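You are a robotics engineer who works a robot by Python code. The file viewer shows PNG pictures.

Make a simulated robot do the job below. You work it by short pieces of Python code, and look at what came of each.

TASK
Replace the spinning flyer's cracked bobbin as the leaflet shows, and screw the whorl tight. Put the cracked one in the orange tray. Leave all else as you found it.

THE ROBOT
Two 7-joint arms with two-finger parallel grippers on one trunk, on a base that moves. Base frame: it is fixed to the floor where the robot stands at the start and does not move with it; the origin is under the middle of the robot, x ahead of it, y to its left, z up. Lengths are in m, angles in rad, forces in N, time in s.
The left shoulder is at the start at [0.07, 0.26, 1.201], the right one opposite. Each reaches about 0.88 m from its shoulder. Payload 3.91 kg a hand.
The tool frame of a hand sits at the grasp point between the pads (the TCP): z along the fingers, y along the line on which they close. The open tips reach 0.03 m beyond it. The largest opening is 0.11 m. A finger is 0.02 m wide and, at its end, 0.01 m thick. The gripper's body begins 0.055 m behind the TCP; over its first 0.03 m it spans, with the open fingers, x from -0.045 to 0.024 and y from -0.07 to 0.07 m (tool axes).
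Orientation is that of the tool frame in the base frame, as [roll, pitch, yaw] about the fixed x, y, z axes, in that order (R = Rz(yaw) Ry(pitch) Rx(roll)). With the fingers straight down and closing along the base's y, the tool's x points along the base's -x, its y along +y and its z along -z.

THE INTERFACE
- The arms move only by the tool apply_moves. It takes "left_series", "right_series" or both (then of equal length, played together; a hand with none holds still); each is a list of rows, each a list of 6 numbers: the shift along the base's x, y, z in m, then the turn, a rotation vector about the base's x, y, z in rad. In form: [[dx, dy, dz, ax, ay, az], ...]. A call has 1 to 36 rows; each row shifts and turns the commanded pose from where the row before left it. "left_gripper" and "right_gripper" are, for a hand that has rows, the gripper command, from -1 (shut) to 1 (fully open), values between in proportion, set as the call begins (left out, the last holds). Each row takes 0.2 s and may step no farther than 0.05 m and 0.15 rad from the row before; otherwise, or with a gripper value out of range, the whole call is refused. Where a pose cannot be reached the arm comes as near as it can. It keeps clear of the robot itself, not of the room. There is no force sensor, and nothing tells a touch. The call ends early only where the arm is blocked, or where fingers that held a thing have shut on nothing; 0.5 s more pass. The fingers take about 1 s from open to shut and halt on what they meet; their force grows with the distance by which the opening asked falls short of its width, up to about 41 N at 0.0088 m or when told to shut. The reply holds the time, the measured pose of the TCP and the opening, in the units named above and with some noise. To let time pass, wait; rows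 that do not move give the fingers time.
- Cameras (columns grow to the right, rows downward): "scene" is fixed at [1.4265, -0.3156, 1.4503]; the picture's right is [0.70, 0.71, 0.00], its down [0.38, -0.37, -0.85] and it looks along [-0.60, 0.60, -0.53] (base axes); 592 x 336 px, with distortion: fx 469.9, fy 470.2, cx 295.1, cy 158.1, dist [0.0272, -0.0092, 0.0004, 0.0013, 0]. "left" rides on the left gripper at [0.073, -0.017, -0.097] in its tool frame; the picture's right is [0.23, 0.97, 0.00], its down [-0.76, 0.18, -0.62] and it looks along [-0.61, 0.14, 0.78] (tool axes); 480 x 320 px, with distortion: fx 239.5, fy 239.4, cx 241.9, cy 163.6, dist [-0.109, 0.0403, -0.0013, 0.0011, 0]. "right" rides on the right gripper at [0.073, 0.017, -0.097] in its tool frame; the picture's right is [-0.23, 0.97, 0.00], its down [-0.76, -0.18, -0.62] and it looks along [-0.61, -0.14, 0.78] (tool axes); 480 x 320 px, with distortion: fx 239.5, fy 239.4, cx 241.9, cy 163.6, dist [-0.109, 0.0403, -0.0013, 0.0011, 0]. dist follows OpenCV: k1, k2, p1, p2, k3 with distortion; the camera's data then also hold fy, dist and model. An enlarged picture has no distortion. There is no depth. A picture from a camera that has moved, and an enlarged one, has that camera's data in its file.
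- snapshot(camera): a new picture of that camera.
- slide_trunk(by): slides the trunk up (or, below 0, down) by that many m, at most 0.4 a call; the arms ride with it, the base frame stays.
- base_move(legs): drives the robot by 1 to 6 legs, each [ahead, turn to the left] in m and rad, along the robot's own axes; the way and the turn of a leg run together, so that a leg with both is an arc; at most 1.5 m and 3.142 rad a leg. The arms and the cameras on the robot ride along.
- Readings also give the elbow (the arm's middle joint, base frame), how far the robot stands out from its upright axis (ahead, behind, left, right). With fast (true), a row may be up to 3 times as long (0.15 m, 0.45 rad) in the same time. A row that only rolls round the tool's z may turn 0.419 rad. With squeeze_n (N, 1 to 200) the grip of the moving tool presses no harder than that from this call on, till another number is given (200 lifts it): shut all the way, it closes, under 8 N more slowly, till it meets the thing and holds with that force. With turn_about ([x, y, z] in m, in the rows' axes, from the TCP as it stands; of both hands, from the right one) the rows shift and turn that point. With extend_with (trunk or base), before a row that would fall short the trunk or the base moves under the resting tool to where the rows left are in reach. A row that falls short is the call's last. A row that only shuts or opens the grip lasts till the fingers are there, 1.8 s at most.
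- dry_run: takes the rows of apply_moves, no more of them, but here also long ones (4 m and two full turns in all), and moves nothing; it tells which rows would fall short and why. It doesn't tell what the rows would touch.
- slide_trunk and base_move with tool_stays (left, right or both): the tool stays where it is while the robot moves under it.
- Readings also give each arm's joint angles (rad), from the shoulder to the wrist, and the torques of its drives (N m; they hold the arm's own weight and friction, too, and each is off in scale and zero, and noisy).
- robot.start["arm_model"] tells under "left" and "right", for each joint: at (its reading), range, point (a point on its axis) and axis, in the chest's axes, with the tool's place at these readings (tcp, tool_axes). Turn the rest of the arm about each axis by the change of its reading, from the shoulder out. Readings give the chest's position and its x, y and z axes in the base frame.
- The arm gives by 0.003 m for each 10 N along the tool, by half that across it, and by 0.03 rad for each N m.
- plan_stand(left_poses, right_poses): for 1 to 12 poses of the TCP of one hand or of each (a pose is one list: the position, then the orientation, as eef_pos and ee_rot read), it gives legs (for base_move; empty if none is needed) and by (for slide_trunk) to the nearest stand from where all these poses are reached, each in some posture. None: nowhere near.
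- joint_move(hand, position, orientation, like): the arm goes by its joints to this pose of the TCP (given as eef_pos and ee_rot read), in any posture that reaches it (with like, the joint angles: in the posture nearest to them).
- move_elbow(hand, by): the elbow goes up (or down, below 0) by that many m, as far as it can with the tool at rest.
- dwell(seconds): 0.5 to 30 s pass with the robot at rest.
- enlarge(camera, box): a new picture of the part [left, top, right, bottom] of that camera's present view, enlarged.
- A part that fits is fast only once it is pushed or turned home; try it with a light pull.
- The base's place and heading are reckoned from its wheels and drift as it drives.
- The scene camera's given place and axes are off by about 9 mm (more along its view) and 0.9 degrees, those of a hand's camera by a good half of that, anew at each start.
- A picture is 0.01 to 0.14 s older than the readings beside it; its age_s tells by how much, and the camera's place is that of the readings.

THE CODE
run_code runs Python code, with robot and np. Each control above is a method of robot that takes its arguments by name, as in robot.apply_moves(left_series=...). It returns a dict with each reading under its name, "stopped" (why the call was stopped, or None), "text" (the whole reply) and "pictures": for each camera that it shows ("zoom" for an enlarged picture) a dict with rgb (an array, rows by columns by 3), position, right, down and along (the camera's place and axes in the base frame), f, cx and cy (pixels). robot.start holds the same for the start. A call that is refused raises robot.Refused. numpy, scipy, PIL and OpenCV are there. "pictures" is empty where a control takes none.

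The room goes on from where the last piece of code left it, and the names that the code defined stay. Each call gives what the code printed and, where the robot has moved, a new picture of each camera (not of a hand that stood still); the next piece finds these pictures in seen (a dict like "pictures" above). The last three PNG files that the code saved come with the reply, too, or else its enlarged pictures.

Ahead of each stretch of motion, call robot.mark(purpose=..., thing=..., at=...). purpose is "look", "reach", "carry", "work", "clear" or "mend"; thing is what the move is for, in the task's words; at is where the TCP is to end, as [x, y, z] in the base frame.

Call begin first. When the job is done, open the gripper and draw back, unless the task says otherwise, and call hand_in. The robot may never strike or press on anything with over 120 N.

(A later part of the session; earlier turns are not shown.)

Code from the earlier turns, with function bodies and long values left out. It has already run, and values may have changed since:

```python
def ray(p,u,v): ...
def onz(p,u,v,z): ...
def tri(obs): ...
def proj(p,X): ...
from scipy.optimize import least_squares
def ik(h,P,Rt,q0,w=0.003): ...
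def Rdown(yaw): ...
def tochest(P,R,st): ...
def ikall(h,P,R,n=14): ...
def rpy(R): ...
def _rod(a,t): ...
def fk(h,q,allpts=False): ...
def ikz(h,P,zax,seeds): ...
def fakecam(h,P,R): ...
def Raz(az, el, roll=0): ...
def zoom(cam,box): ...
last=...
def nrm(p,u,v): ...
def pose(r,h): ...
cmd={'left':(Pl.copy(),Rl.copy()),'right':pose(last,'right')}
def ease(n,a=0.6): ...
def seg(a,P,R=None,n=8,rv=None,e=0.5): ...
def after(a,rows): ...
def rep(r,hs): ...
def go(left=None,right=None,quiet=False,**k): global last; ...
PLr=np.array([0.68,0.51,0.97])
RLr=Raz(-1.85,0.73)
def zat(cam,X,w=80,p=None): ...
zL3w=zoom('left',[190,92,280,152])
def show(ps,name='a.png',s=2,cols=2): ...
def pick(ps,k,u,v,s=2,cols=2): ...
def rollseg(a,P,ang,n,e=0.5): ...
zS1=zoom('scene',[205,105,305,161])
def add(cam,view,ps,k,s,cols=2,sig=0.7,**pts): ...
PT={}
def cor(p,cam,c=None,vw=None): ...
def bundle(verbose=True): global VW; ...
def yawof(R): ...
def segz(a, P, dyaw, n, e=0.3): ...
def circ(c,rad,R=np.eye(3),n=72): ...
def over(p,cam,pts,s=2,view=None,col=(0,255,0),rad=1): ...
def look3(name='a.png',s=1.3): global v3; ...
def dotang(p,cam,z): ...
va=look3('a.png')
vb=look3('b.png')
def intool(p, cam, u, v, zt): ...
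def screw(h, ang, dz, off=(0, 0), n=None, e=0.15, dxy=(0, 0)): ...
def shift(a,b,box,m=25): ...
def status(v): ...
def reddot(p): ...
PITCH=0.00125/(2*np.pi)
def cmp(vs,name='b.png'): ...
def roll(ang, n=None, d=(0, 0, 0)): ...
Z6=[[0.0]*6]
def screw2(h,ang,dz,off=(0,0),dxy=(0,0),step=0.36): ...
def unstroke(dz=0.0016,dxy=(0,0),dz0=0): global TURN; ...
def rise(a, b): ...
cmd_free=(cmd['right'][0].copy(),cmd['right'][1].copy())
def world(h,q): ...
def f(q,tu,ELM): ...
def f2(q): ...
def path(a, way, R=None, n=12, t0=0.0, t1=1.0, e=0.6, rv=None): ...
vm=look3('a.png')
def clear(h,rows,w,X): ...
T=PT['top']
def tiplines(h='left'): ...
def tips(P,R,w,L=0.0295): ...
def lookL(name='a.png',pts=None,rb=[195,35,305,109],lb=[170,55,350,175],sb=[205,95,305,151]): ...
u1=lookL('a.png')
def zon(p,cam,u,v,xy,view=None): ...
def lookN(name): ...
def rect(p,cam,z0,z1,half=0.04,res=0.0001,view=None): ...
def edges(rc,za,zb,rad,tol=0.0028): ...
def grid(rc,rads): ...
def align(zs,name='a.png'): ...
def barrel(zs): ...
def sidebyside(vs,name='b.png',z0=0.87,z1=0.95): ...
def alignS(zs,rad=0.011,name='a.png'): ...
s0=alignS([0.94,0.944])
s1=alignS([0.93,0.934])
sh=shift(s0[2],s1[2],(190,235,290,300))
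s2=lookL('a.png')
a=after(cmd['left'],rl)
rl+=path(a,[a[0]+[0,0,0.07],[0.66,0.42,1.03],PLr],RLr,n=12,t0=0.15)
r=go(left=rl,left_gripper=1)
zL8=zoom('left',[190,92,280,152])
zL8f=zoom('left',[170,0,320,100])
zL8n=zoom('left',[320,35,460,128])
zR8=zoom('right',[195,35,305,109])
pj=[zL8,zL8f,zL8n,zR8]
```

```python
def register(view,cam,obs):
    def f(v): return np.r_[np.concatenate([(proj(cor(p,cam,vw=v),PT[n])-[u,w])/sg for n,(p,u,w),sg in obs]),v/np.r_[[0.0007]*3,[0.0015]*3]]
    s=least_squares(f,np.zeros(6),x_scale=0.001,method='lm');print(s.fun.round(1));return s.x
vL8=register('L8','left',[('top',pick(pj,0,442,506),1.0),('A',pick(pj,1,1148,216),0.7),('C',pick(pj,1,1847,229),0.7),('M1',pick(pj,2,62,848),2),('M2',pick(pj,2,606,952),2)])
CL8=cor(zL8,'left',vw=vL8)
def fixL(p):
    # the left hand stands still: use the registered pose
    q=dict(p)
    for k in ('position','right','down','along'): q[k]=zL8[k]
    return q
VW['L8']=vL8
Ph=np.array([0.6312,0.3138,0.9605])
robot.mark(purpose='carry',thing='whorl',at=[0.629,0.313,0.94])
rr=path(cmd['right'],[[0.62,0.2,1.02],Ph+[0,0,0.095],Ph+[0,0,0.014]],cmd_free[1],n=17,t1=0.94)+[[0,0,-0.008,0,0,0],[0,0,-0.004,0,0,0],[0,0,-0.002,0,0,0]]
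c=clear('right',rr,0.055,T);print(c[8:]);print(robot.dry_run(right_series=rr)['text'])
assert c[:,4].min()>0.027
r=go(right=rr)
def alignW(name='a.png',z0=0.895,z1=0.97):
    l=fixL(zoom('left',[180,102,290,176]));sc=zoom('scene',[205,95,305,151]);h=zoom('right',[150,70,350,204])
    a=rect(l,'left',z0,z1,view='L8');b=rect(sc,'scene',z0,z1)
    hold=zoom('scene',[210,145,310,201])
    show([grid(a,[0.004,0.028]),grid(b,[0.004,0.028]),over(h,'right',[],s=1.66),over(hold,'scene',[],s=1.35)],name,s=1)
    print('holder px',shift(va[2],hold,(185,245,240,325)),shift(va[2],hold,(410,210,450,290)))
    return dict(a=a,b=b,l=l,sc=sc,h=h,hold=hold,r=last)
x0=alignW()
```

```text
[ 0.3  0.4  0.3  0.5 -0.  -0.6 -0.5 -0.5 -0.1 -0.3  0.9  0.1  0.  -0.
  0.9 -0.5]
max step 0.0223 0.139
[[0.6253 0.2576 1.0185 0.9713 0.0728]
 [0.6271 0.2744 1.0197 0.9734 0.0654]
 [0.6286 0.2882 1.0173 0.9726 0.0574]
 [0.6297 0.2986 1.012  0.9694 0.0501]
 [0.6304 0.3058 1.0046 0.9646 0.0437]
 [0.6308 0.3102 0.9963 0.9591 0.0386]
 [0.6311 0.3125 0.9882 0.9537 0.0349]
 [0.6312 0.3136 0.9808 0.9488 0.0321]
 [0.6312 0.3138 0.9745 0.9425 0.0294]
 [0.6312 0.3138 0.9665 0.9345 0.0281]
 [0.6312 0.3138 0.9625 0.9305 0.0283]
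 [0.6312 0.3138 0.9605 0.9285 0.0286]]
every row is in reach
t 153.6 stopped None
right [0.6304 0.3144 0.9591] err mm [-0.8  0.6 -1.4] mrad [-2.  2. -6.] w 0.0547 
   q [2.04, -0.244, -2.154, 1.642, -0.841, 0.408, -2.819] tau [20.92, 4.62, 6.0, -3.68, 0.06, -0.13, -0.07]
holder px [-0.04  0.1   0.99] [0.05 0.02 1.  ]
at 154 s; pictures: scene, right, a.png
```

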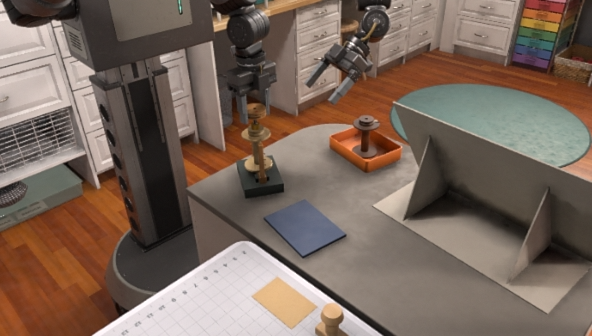

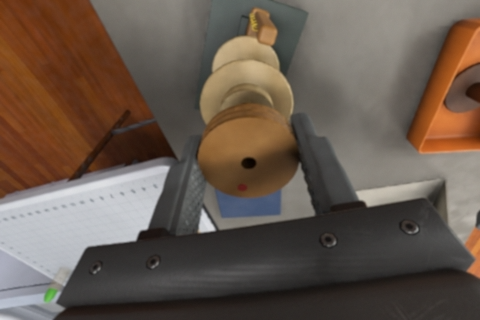

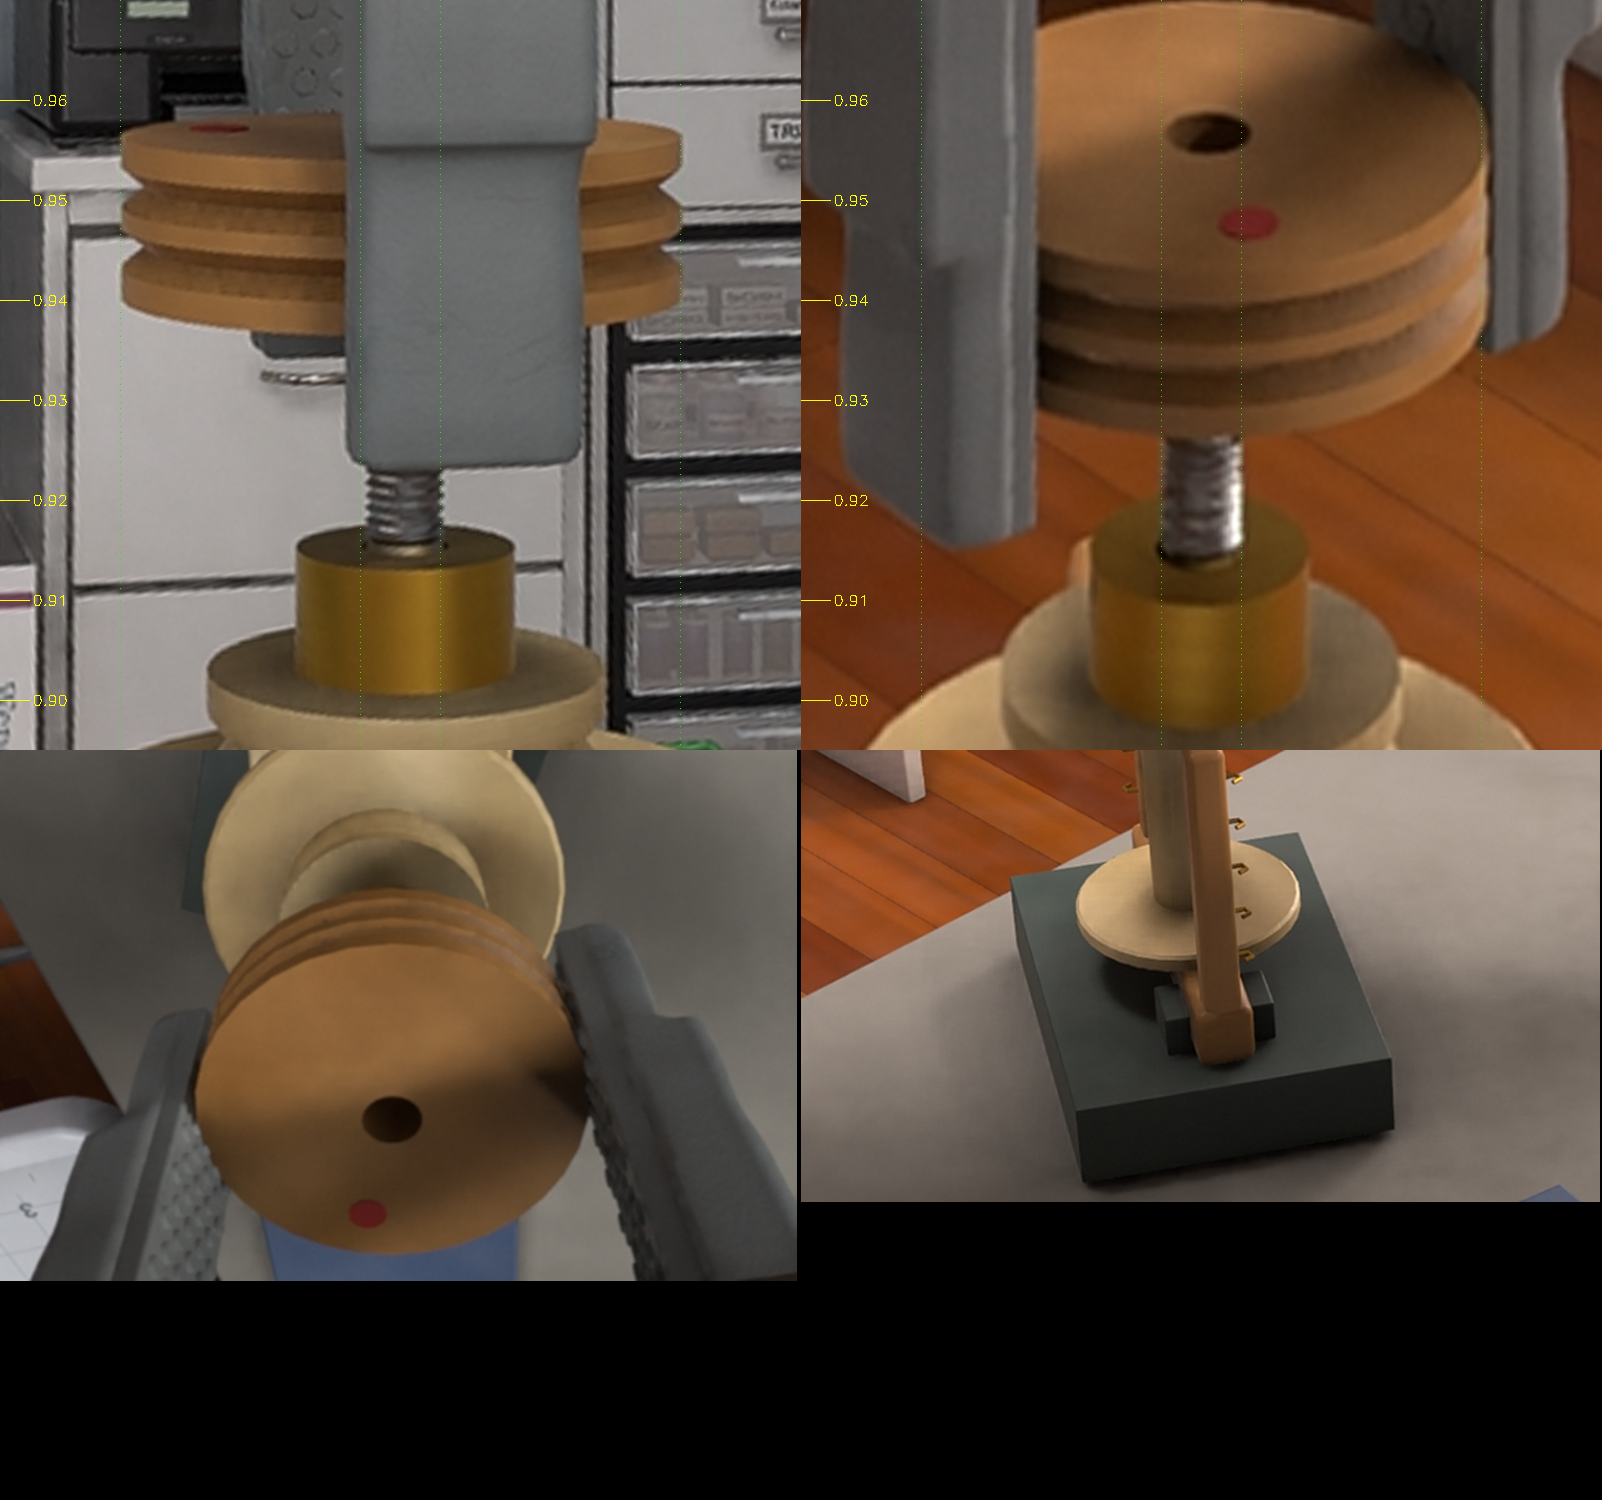

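```python
r=go(right=[[-0.0003,-0.0003,-0.002,0,0,0],[-0.0001,-0.0002,-0.003,0,0,0],[0,0,-0.003,0,0,0],[0,0,-0.002,0,0,0],[0,0,-0.002,0,0,0]])
x1=alignW();print('in hand',shift(x0['h'],x1['h'],(205,262,240,296)))
```

```text
t 155.0 stopped None
right [0.6294 0.3137 0.9491] err mm [-1.4  0.4  0.6] mrad [-2.  2. -6.] w 0.0547 
   q [2.018, -0.25, -2.166, 1.642, -0.836, 0.386, -2.817] tau [21.03, 5.11, 6.04, -3.18, -0.01, -0.11, 0.0]
holder px [-0.03  0.08  1.  ] [0.05 0.03 1.  ]
in hand [-0.06  0.18  0.98]
at 155 s; pictures: scene, right, a.png
```

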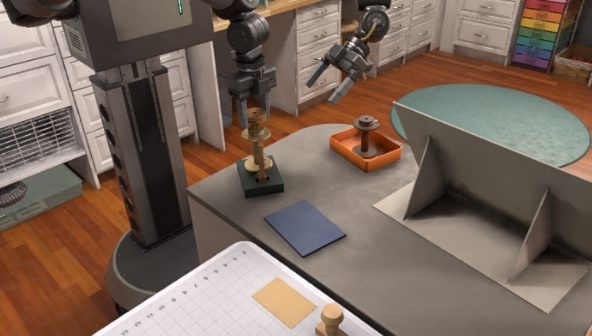

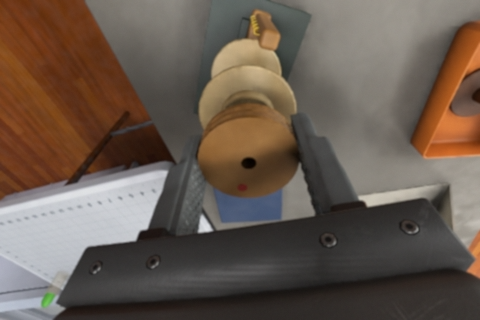

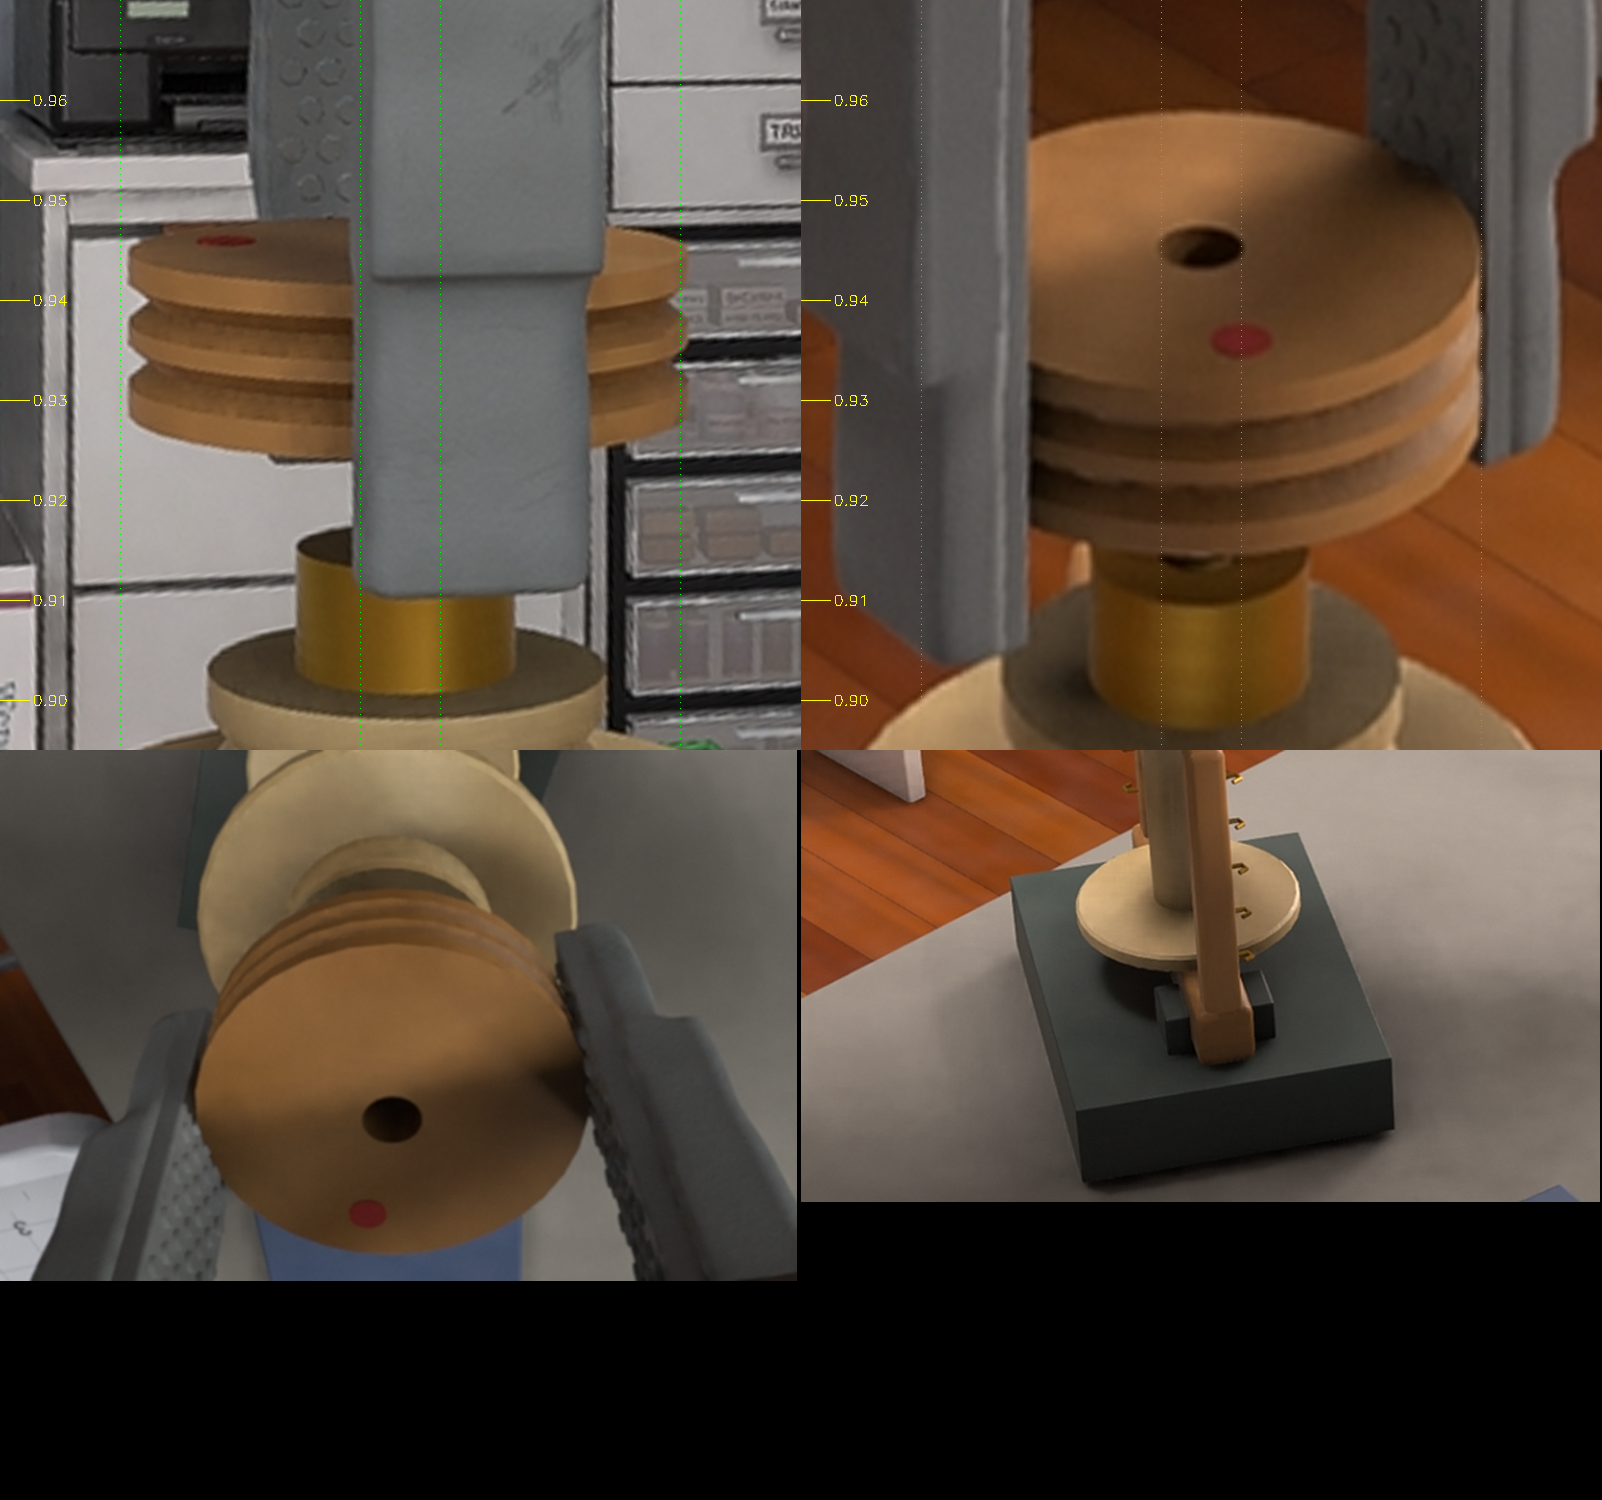

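```python
r=go(right=[[0.0002,0,-0.003,0,0,0],[0,0,-0.003,0,0,0],[0,0,-0.002,0,0,0],[0,0,-0.0012,0,0,0],[0,0,-0.0008,0,0,0]])
x2=alignW();print('in hand',shift(x0['h'],x2['h'],(205,262,240,296)))
```

```text
t 156.1 stopped None
right [0.6288 0.3144 0.9395] err mm [-2.2  1.1  1. ] mrad [-0.  0. -6.] w 0.0547 
   q [2.0, -0.255, -2.176, 1.635, -0.831, 0.372, -2.819] tau [18.27, 3.1, 4.62, -2.85, -0.03, -0.14, -0.06]
holder px [-0.04  0.09  0.99] [0.05 0.02 1.  ]
in hand [-0.04  0.2   0.97]
at 156 s; pictures: scene, right, a.png
```

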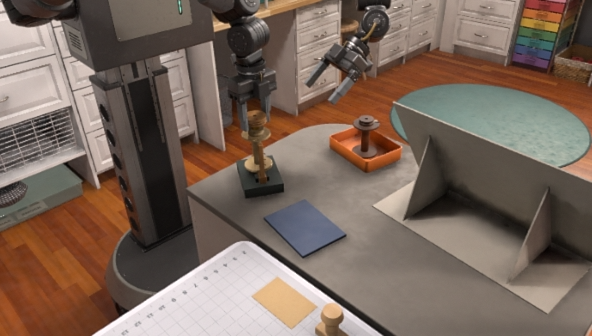

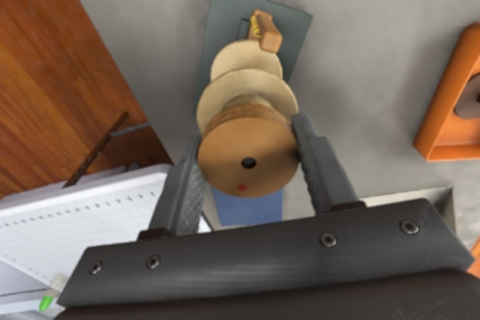

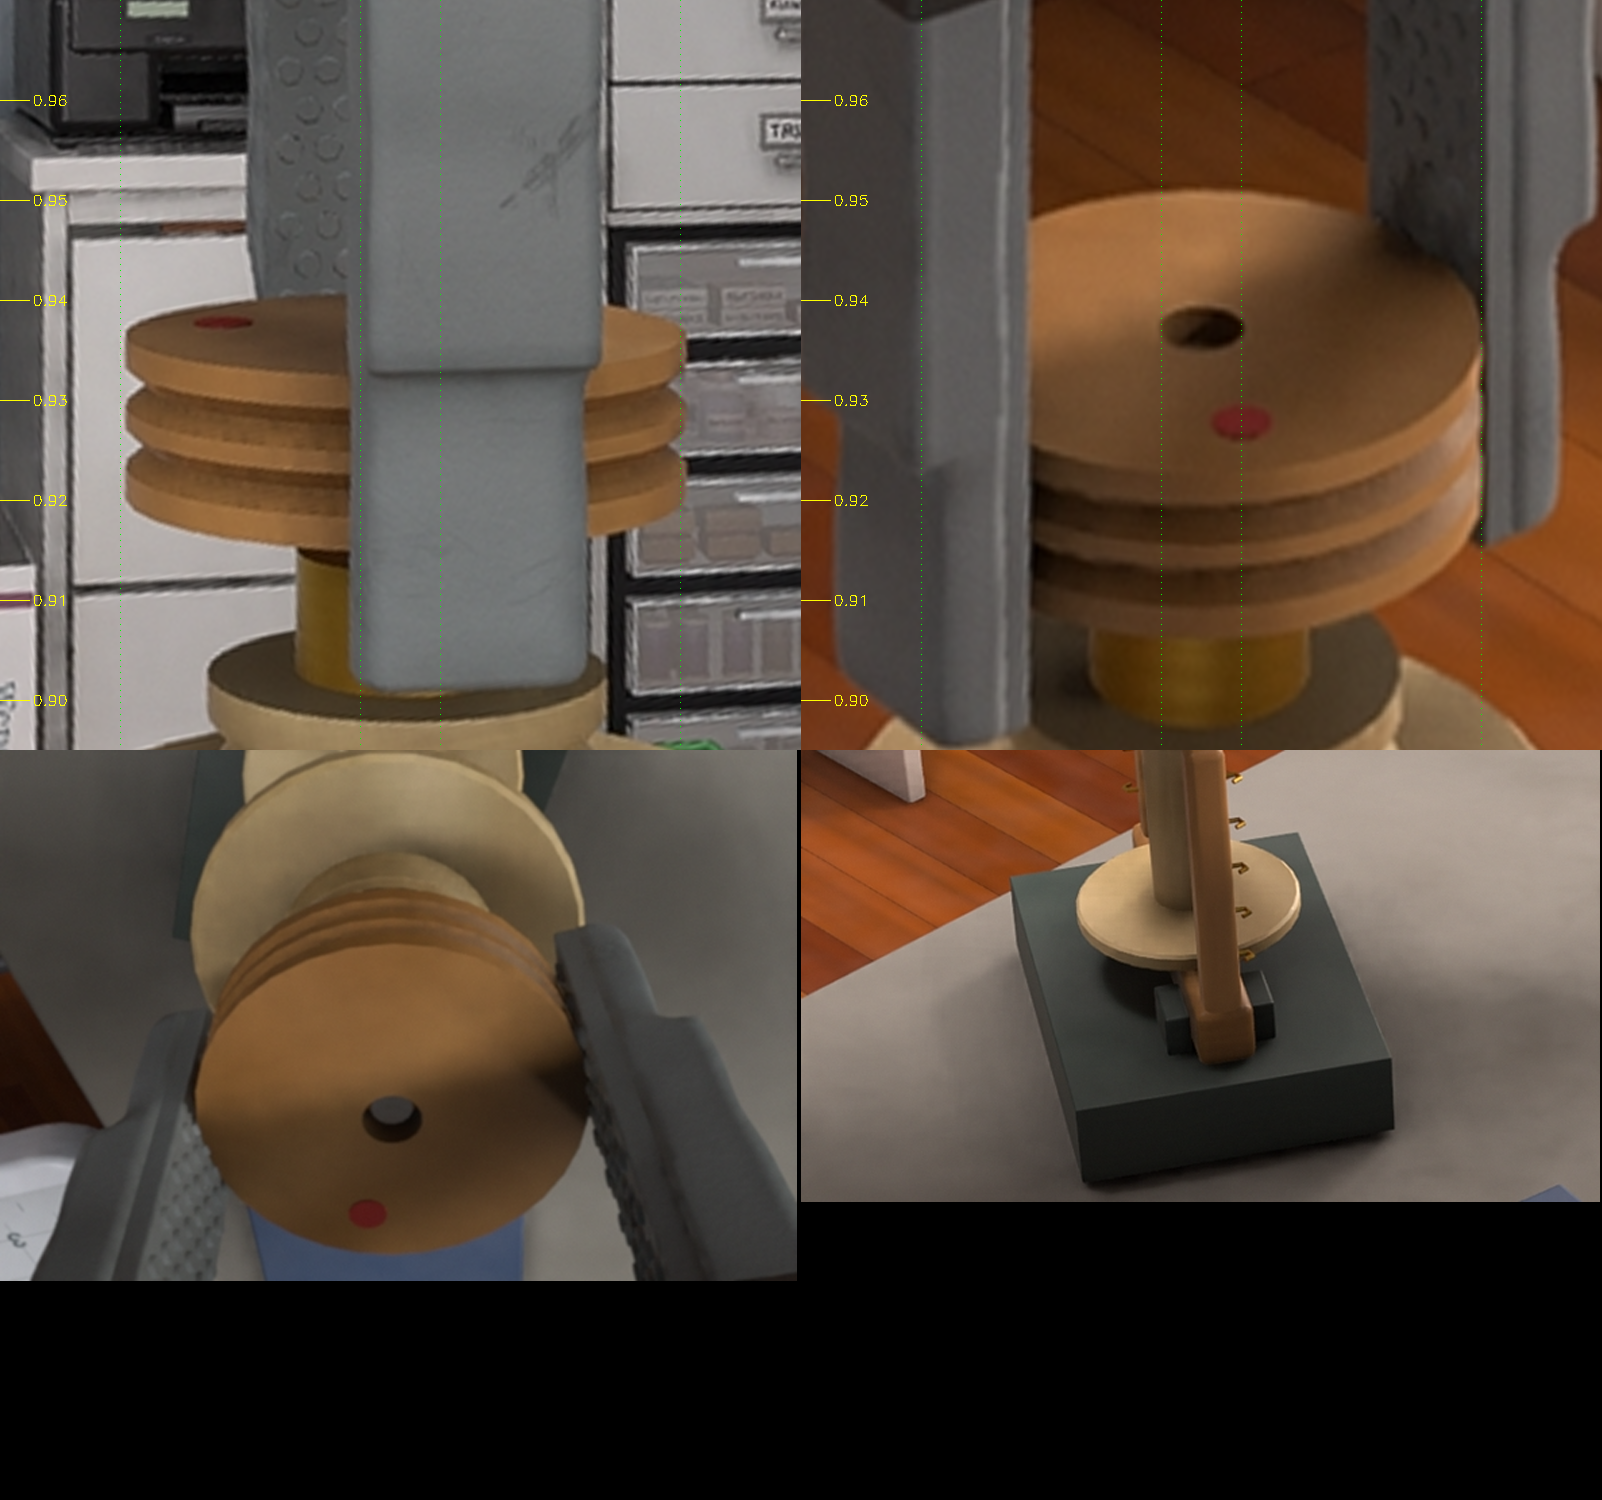

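```python
robot.mark(purpose='work',thing='whorl',at=[0.629,0.313,0.934])
IN=0
r=go(right=screw2('right',-5.68,-0.0008,off=(0,0),step=0.3));IN+=5.68
x3=alignW()
def cmpH(hs,name='b.png'): show([h['rgb'][195:300,180:300] for h in hs],name,s=4,cols=len(hs))
cmpH([vb[0],x2['h'],x3['h']])
show([grid(rect(zS1,'scene',0.895,0.97),[0.004,0.028]),grid(rect(zL3w,'left',0.895,0.97,view='L3'),[0.004,0.028])],'c.png',s=1)
```

```text
t 160.7 stopped None
right [0.629  0.3132 0.9379] err mm [-2.  -0.1  0.2] mrad [-2.  1. -1.] w 0.0547 
   q [1.796, -0.169, -1.873, 1.571, -1.234, 0.222, 2.698] tau [21.39, 1.67, 7.63, -2.5, -0.15, -0.12, -0.07]
holder px [0. 0. 1.] [ 0.03 -0.01  1.  ]
at 161 s; pictures: scene, right, a.png, b.png, c.png
```

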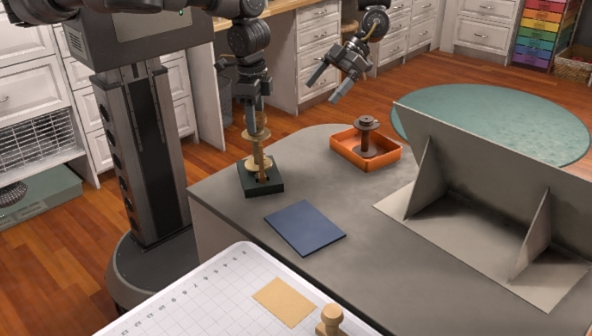

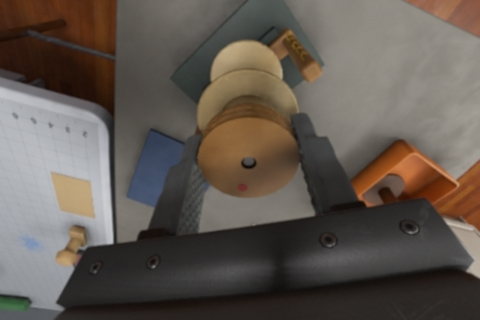

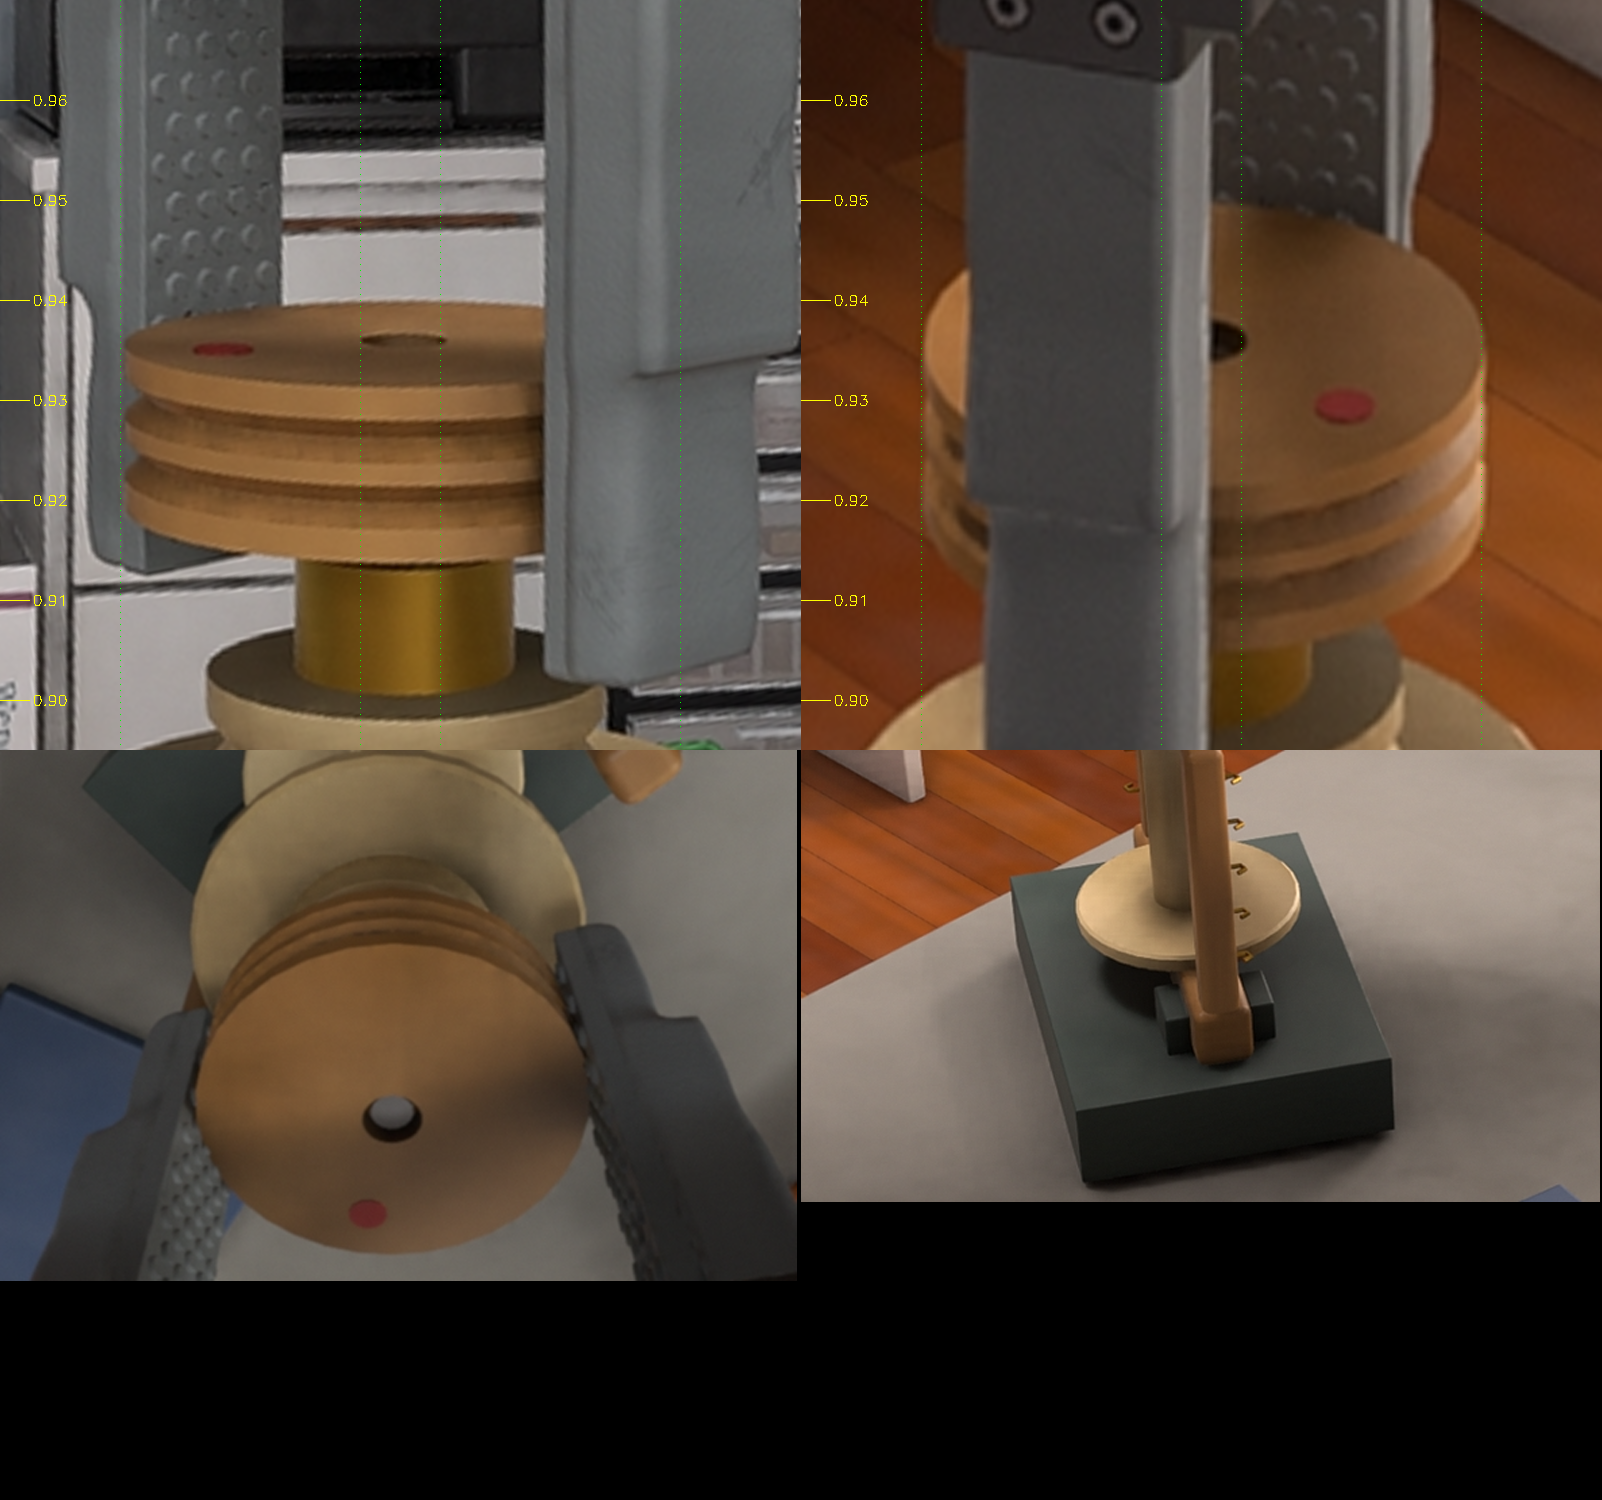

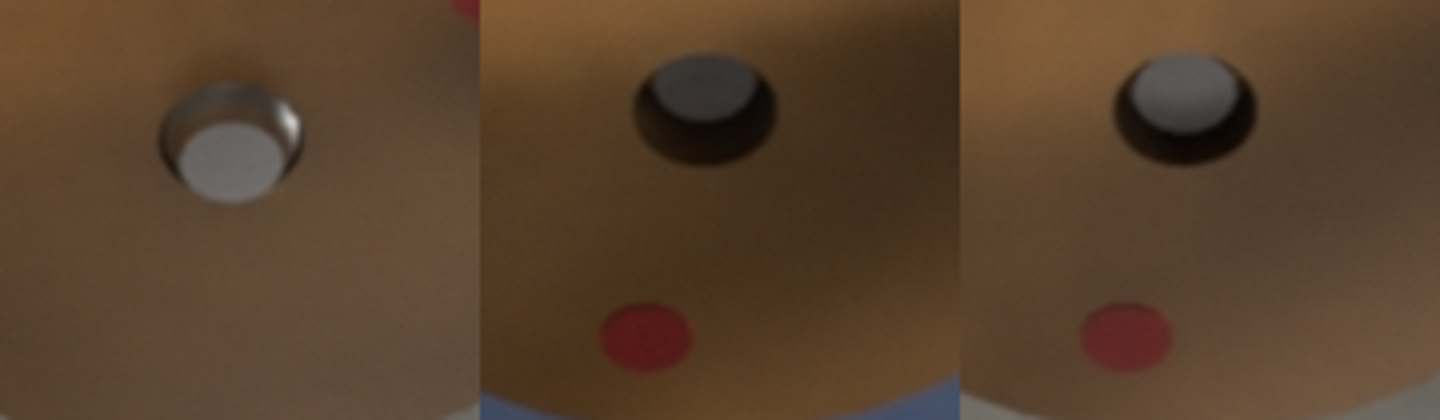

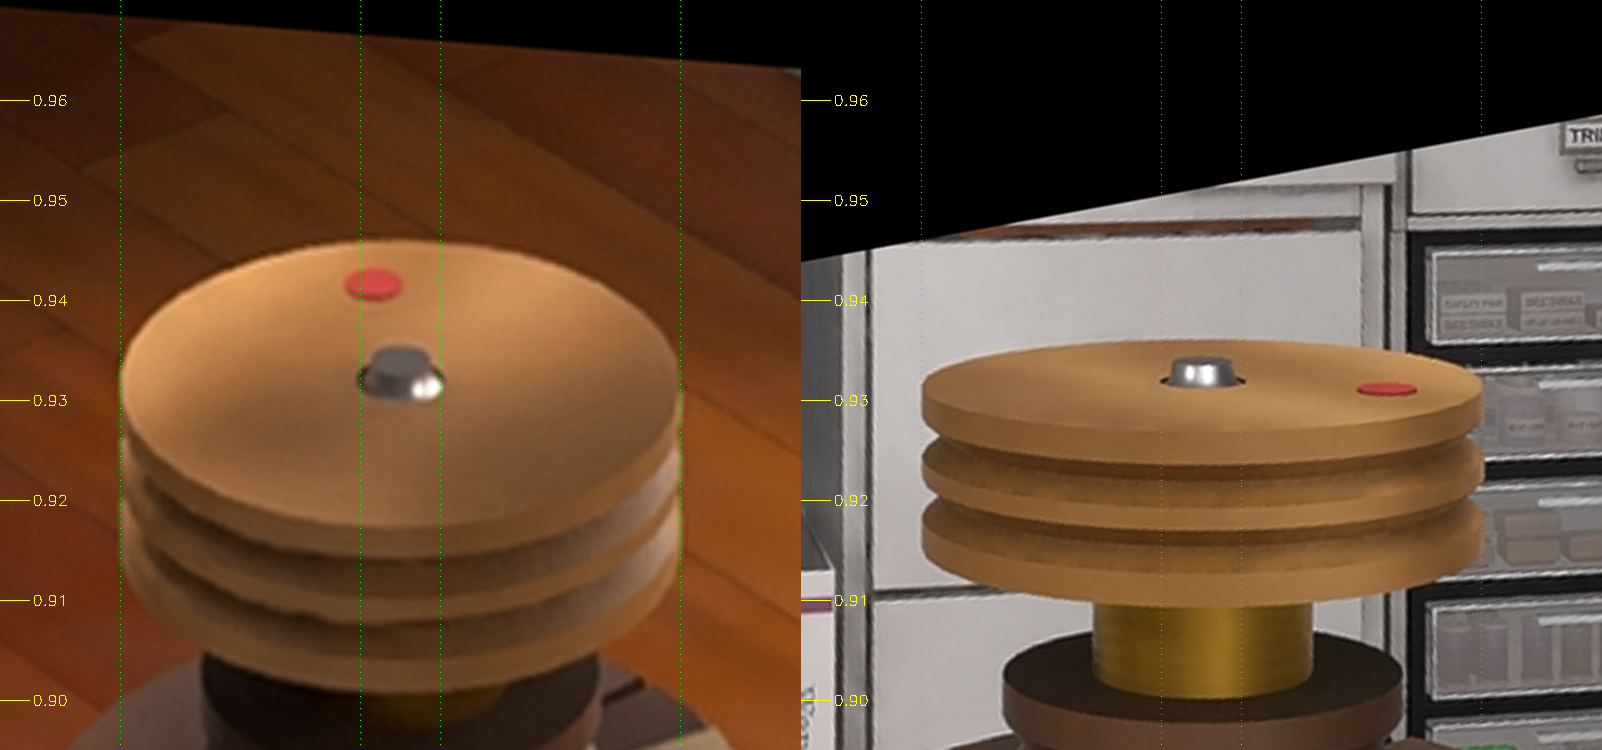

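```python
def instroke(ang=5.68,dz0=0.0,back=5.68):
    global IN
    r=go(right=Z6+roll(back,d=(0,0,dz0)),right_gripper=0.25,quiet=True);assert not r['stopped']
    r=go(right=Z6,right_gripper=-1,squeeze_n=25,quiet=True);assert not r['stopped'] and r['right_grip_width']>0.05
    h0=zoom('right',[150,70,350,204])
    r=go(right=screw2('right',-ang,-ang*PITCH));IN+=ang
    x=alignW();x['h0']=h0;print('turns',IN/2/np.pi);return x
x4=instroke()
assert abs(last['right_joint torques'][6]+0.06)<0.15
x5=instroke()
cmpH([x4['h0'],x4['h'],x5['h0'],x5['h']])
```

```text
t 169.9 stopped None
right [0.6287 0.3123 0.9375] err mm [-2.3 -1.   0.9] mrad [ 0. -1. -1.] w 0.054 
   q [1.772, -0.164, -1.85, 1.564, -1.26, 0.201, 2.688] tau [22.0, 1.49, 7.59, -2.07, -0.08, -0.09, -0.02]
holder px [-0.   -0.01  1.  ] [ 0.03 -0.01  1.  ]
turns 1.808000153523931
t 179.0 stopped None
right [0.6289 0.3133 0.9344] err mm [-2.1  0.  -1. ] mrad [-1.  1. -2.] w 0.0536 
   q [1.787, -0.168, -1.876, 1.571, -1.227, 0.213, 2.697] tau [21.47, 1.65, 7.34, -2.28, -0.2, -0.03, -0.1]
holder px [ 0.01 -0.01  1.  ] [ 0.03 -0.02  1.  ]
turns 2.7120002302858963
at 179 s; pictures: scene, right, a.png, b.png
```

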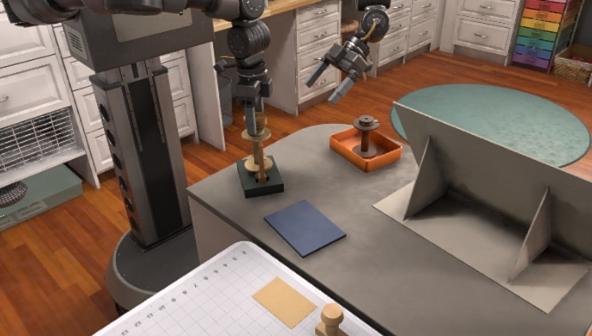

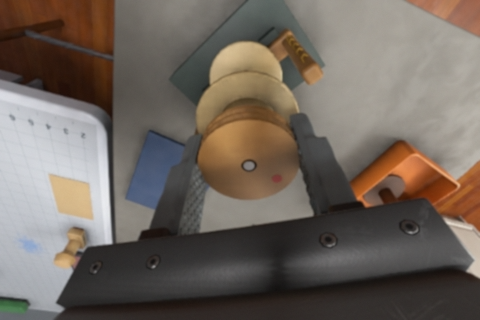

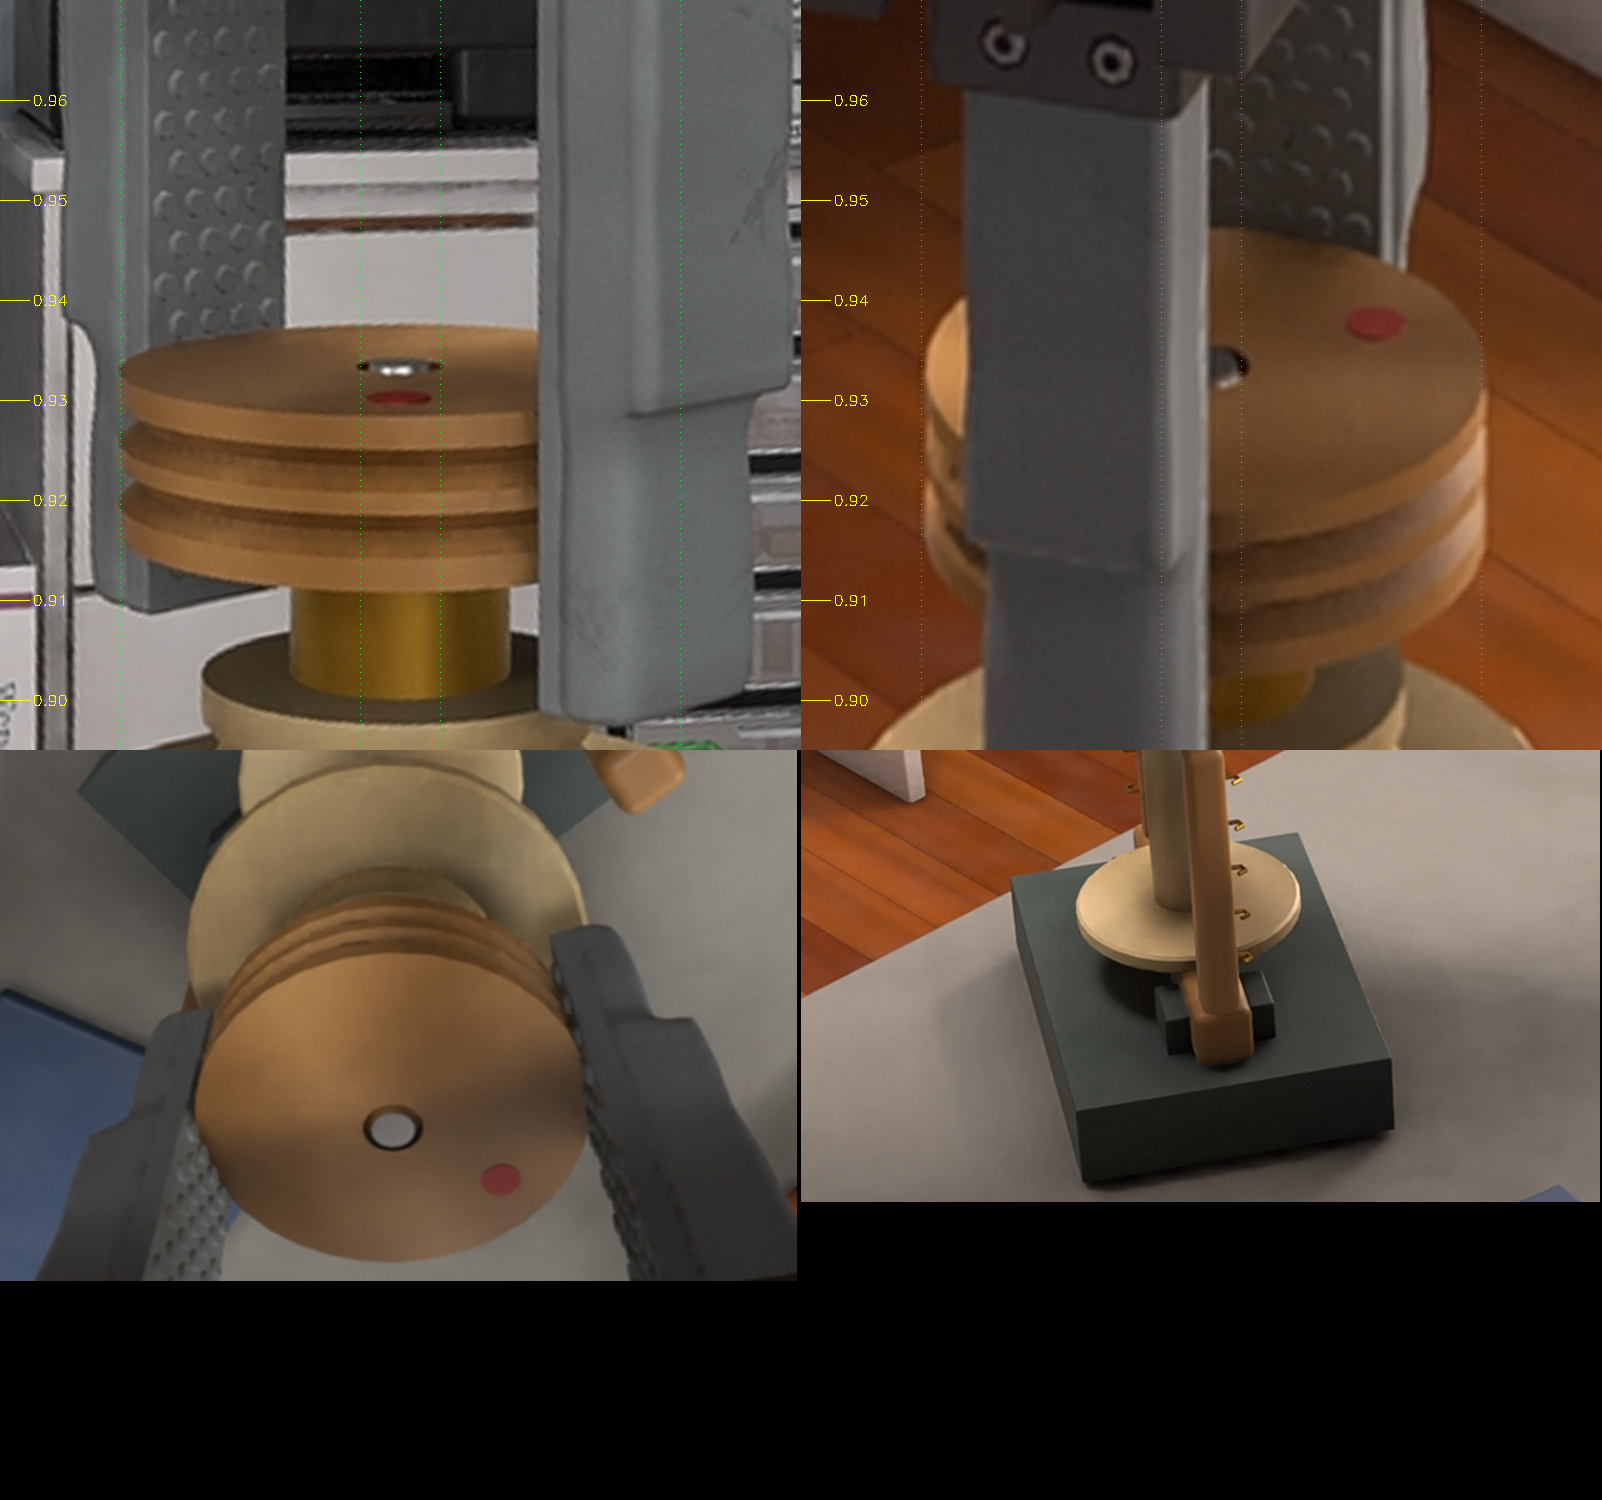

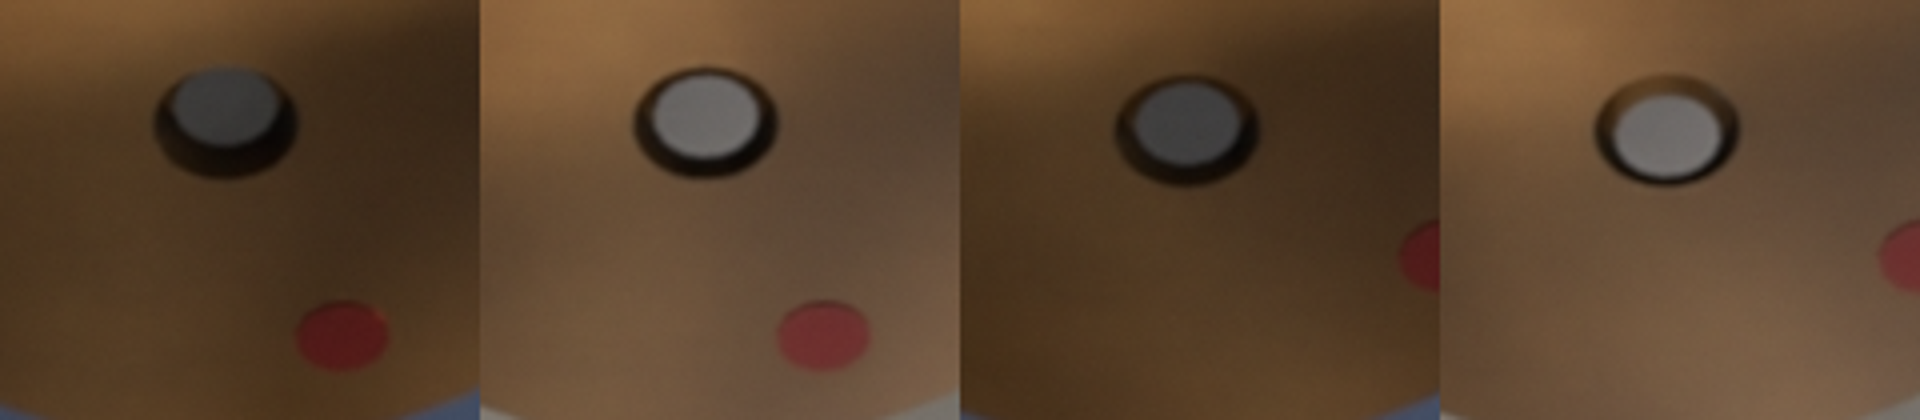

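```python
x6=instroke(dz0=0.0005)
cmpH([vb[0],x6['h0'],x6['h']])
```

```text
t 188.3 stopped None
right [0.629  0.3133 0.9351] err mm [-2.   0.   0.3] mrad [-4.  1.  2.] w 0.0544 
   q [1.772, -0.168, -1.861, 1.562, -1.251, 0.201, 2.684] tau [21.42, 1.79, 7.98, -2.17, -0.03, -0.02, -0.04]
holder px [ 0.01 -0.    1.  ] [ 0.03 -0.01  1.  ]
turns 3.616000307047862
at 188 s; pictures: scene, a.png, b.png
```

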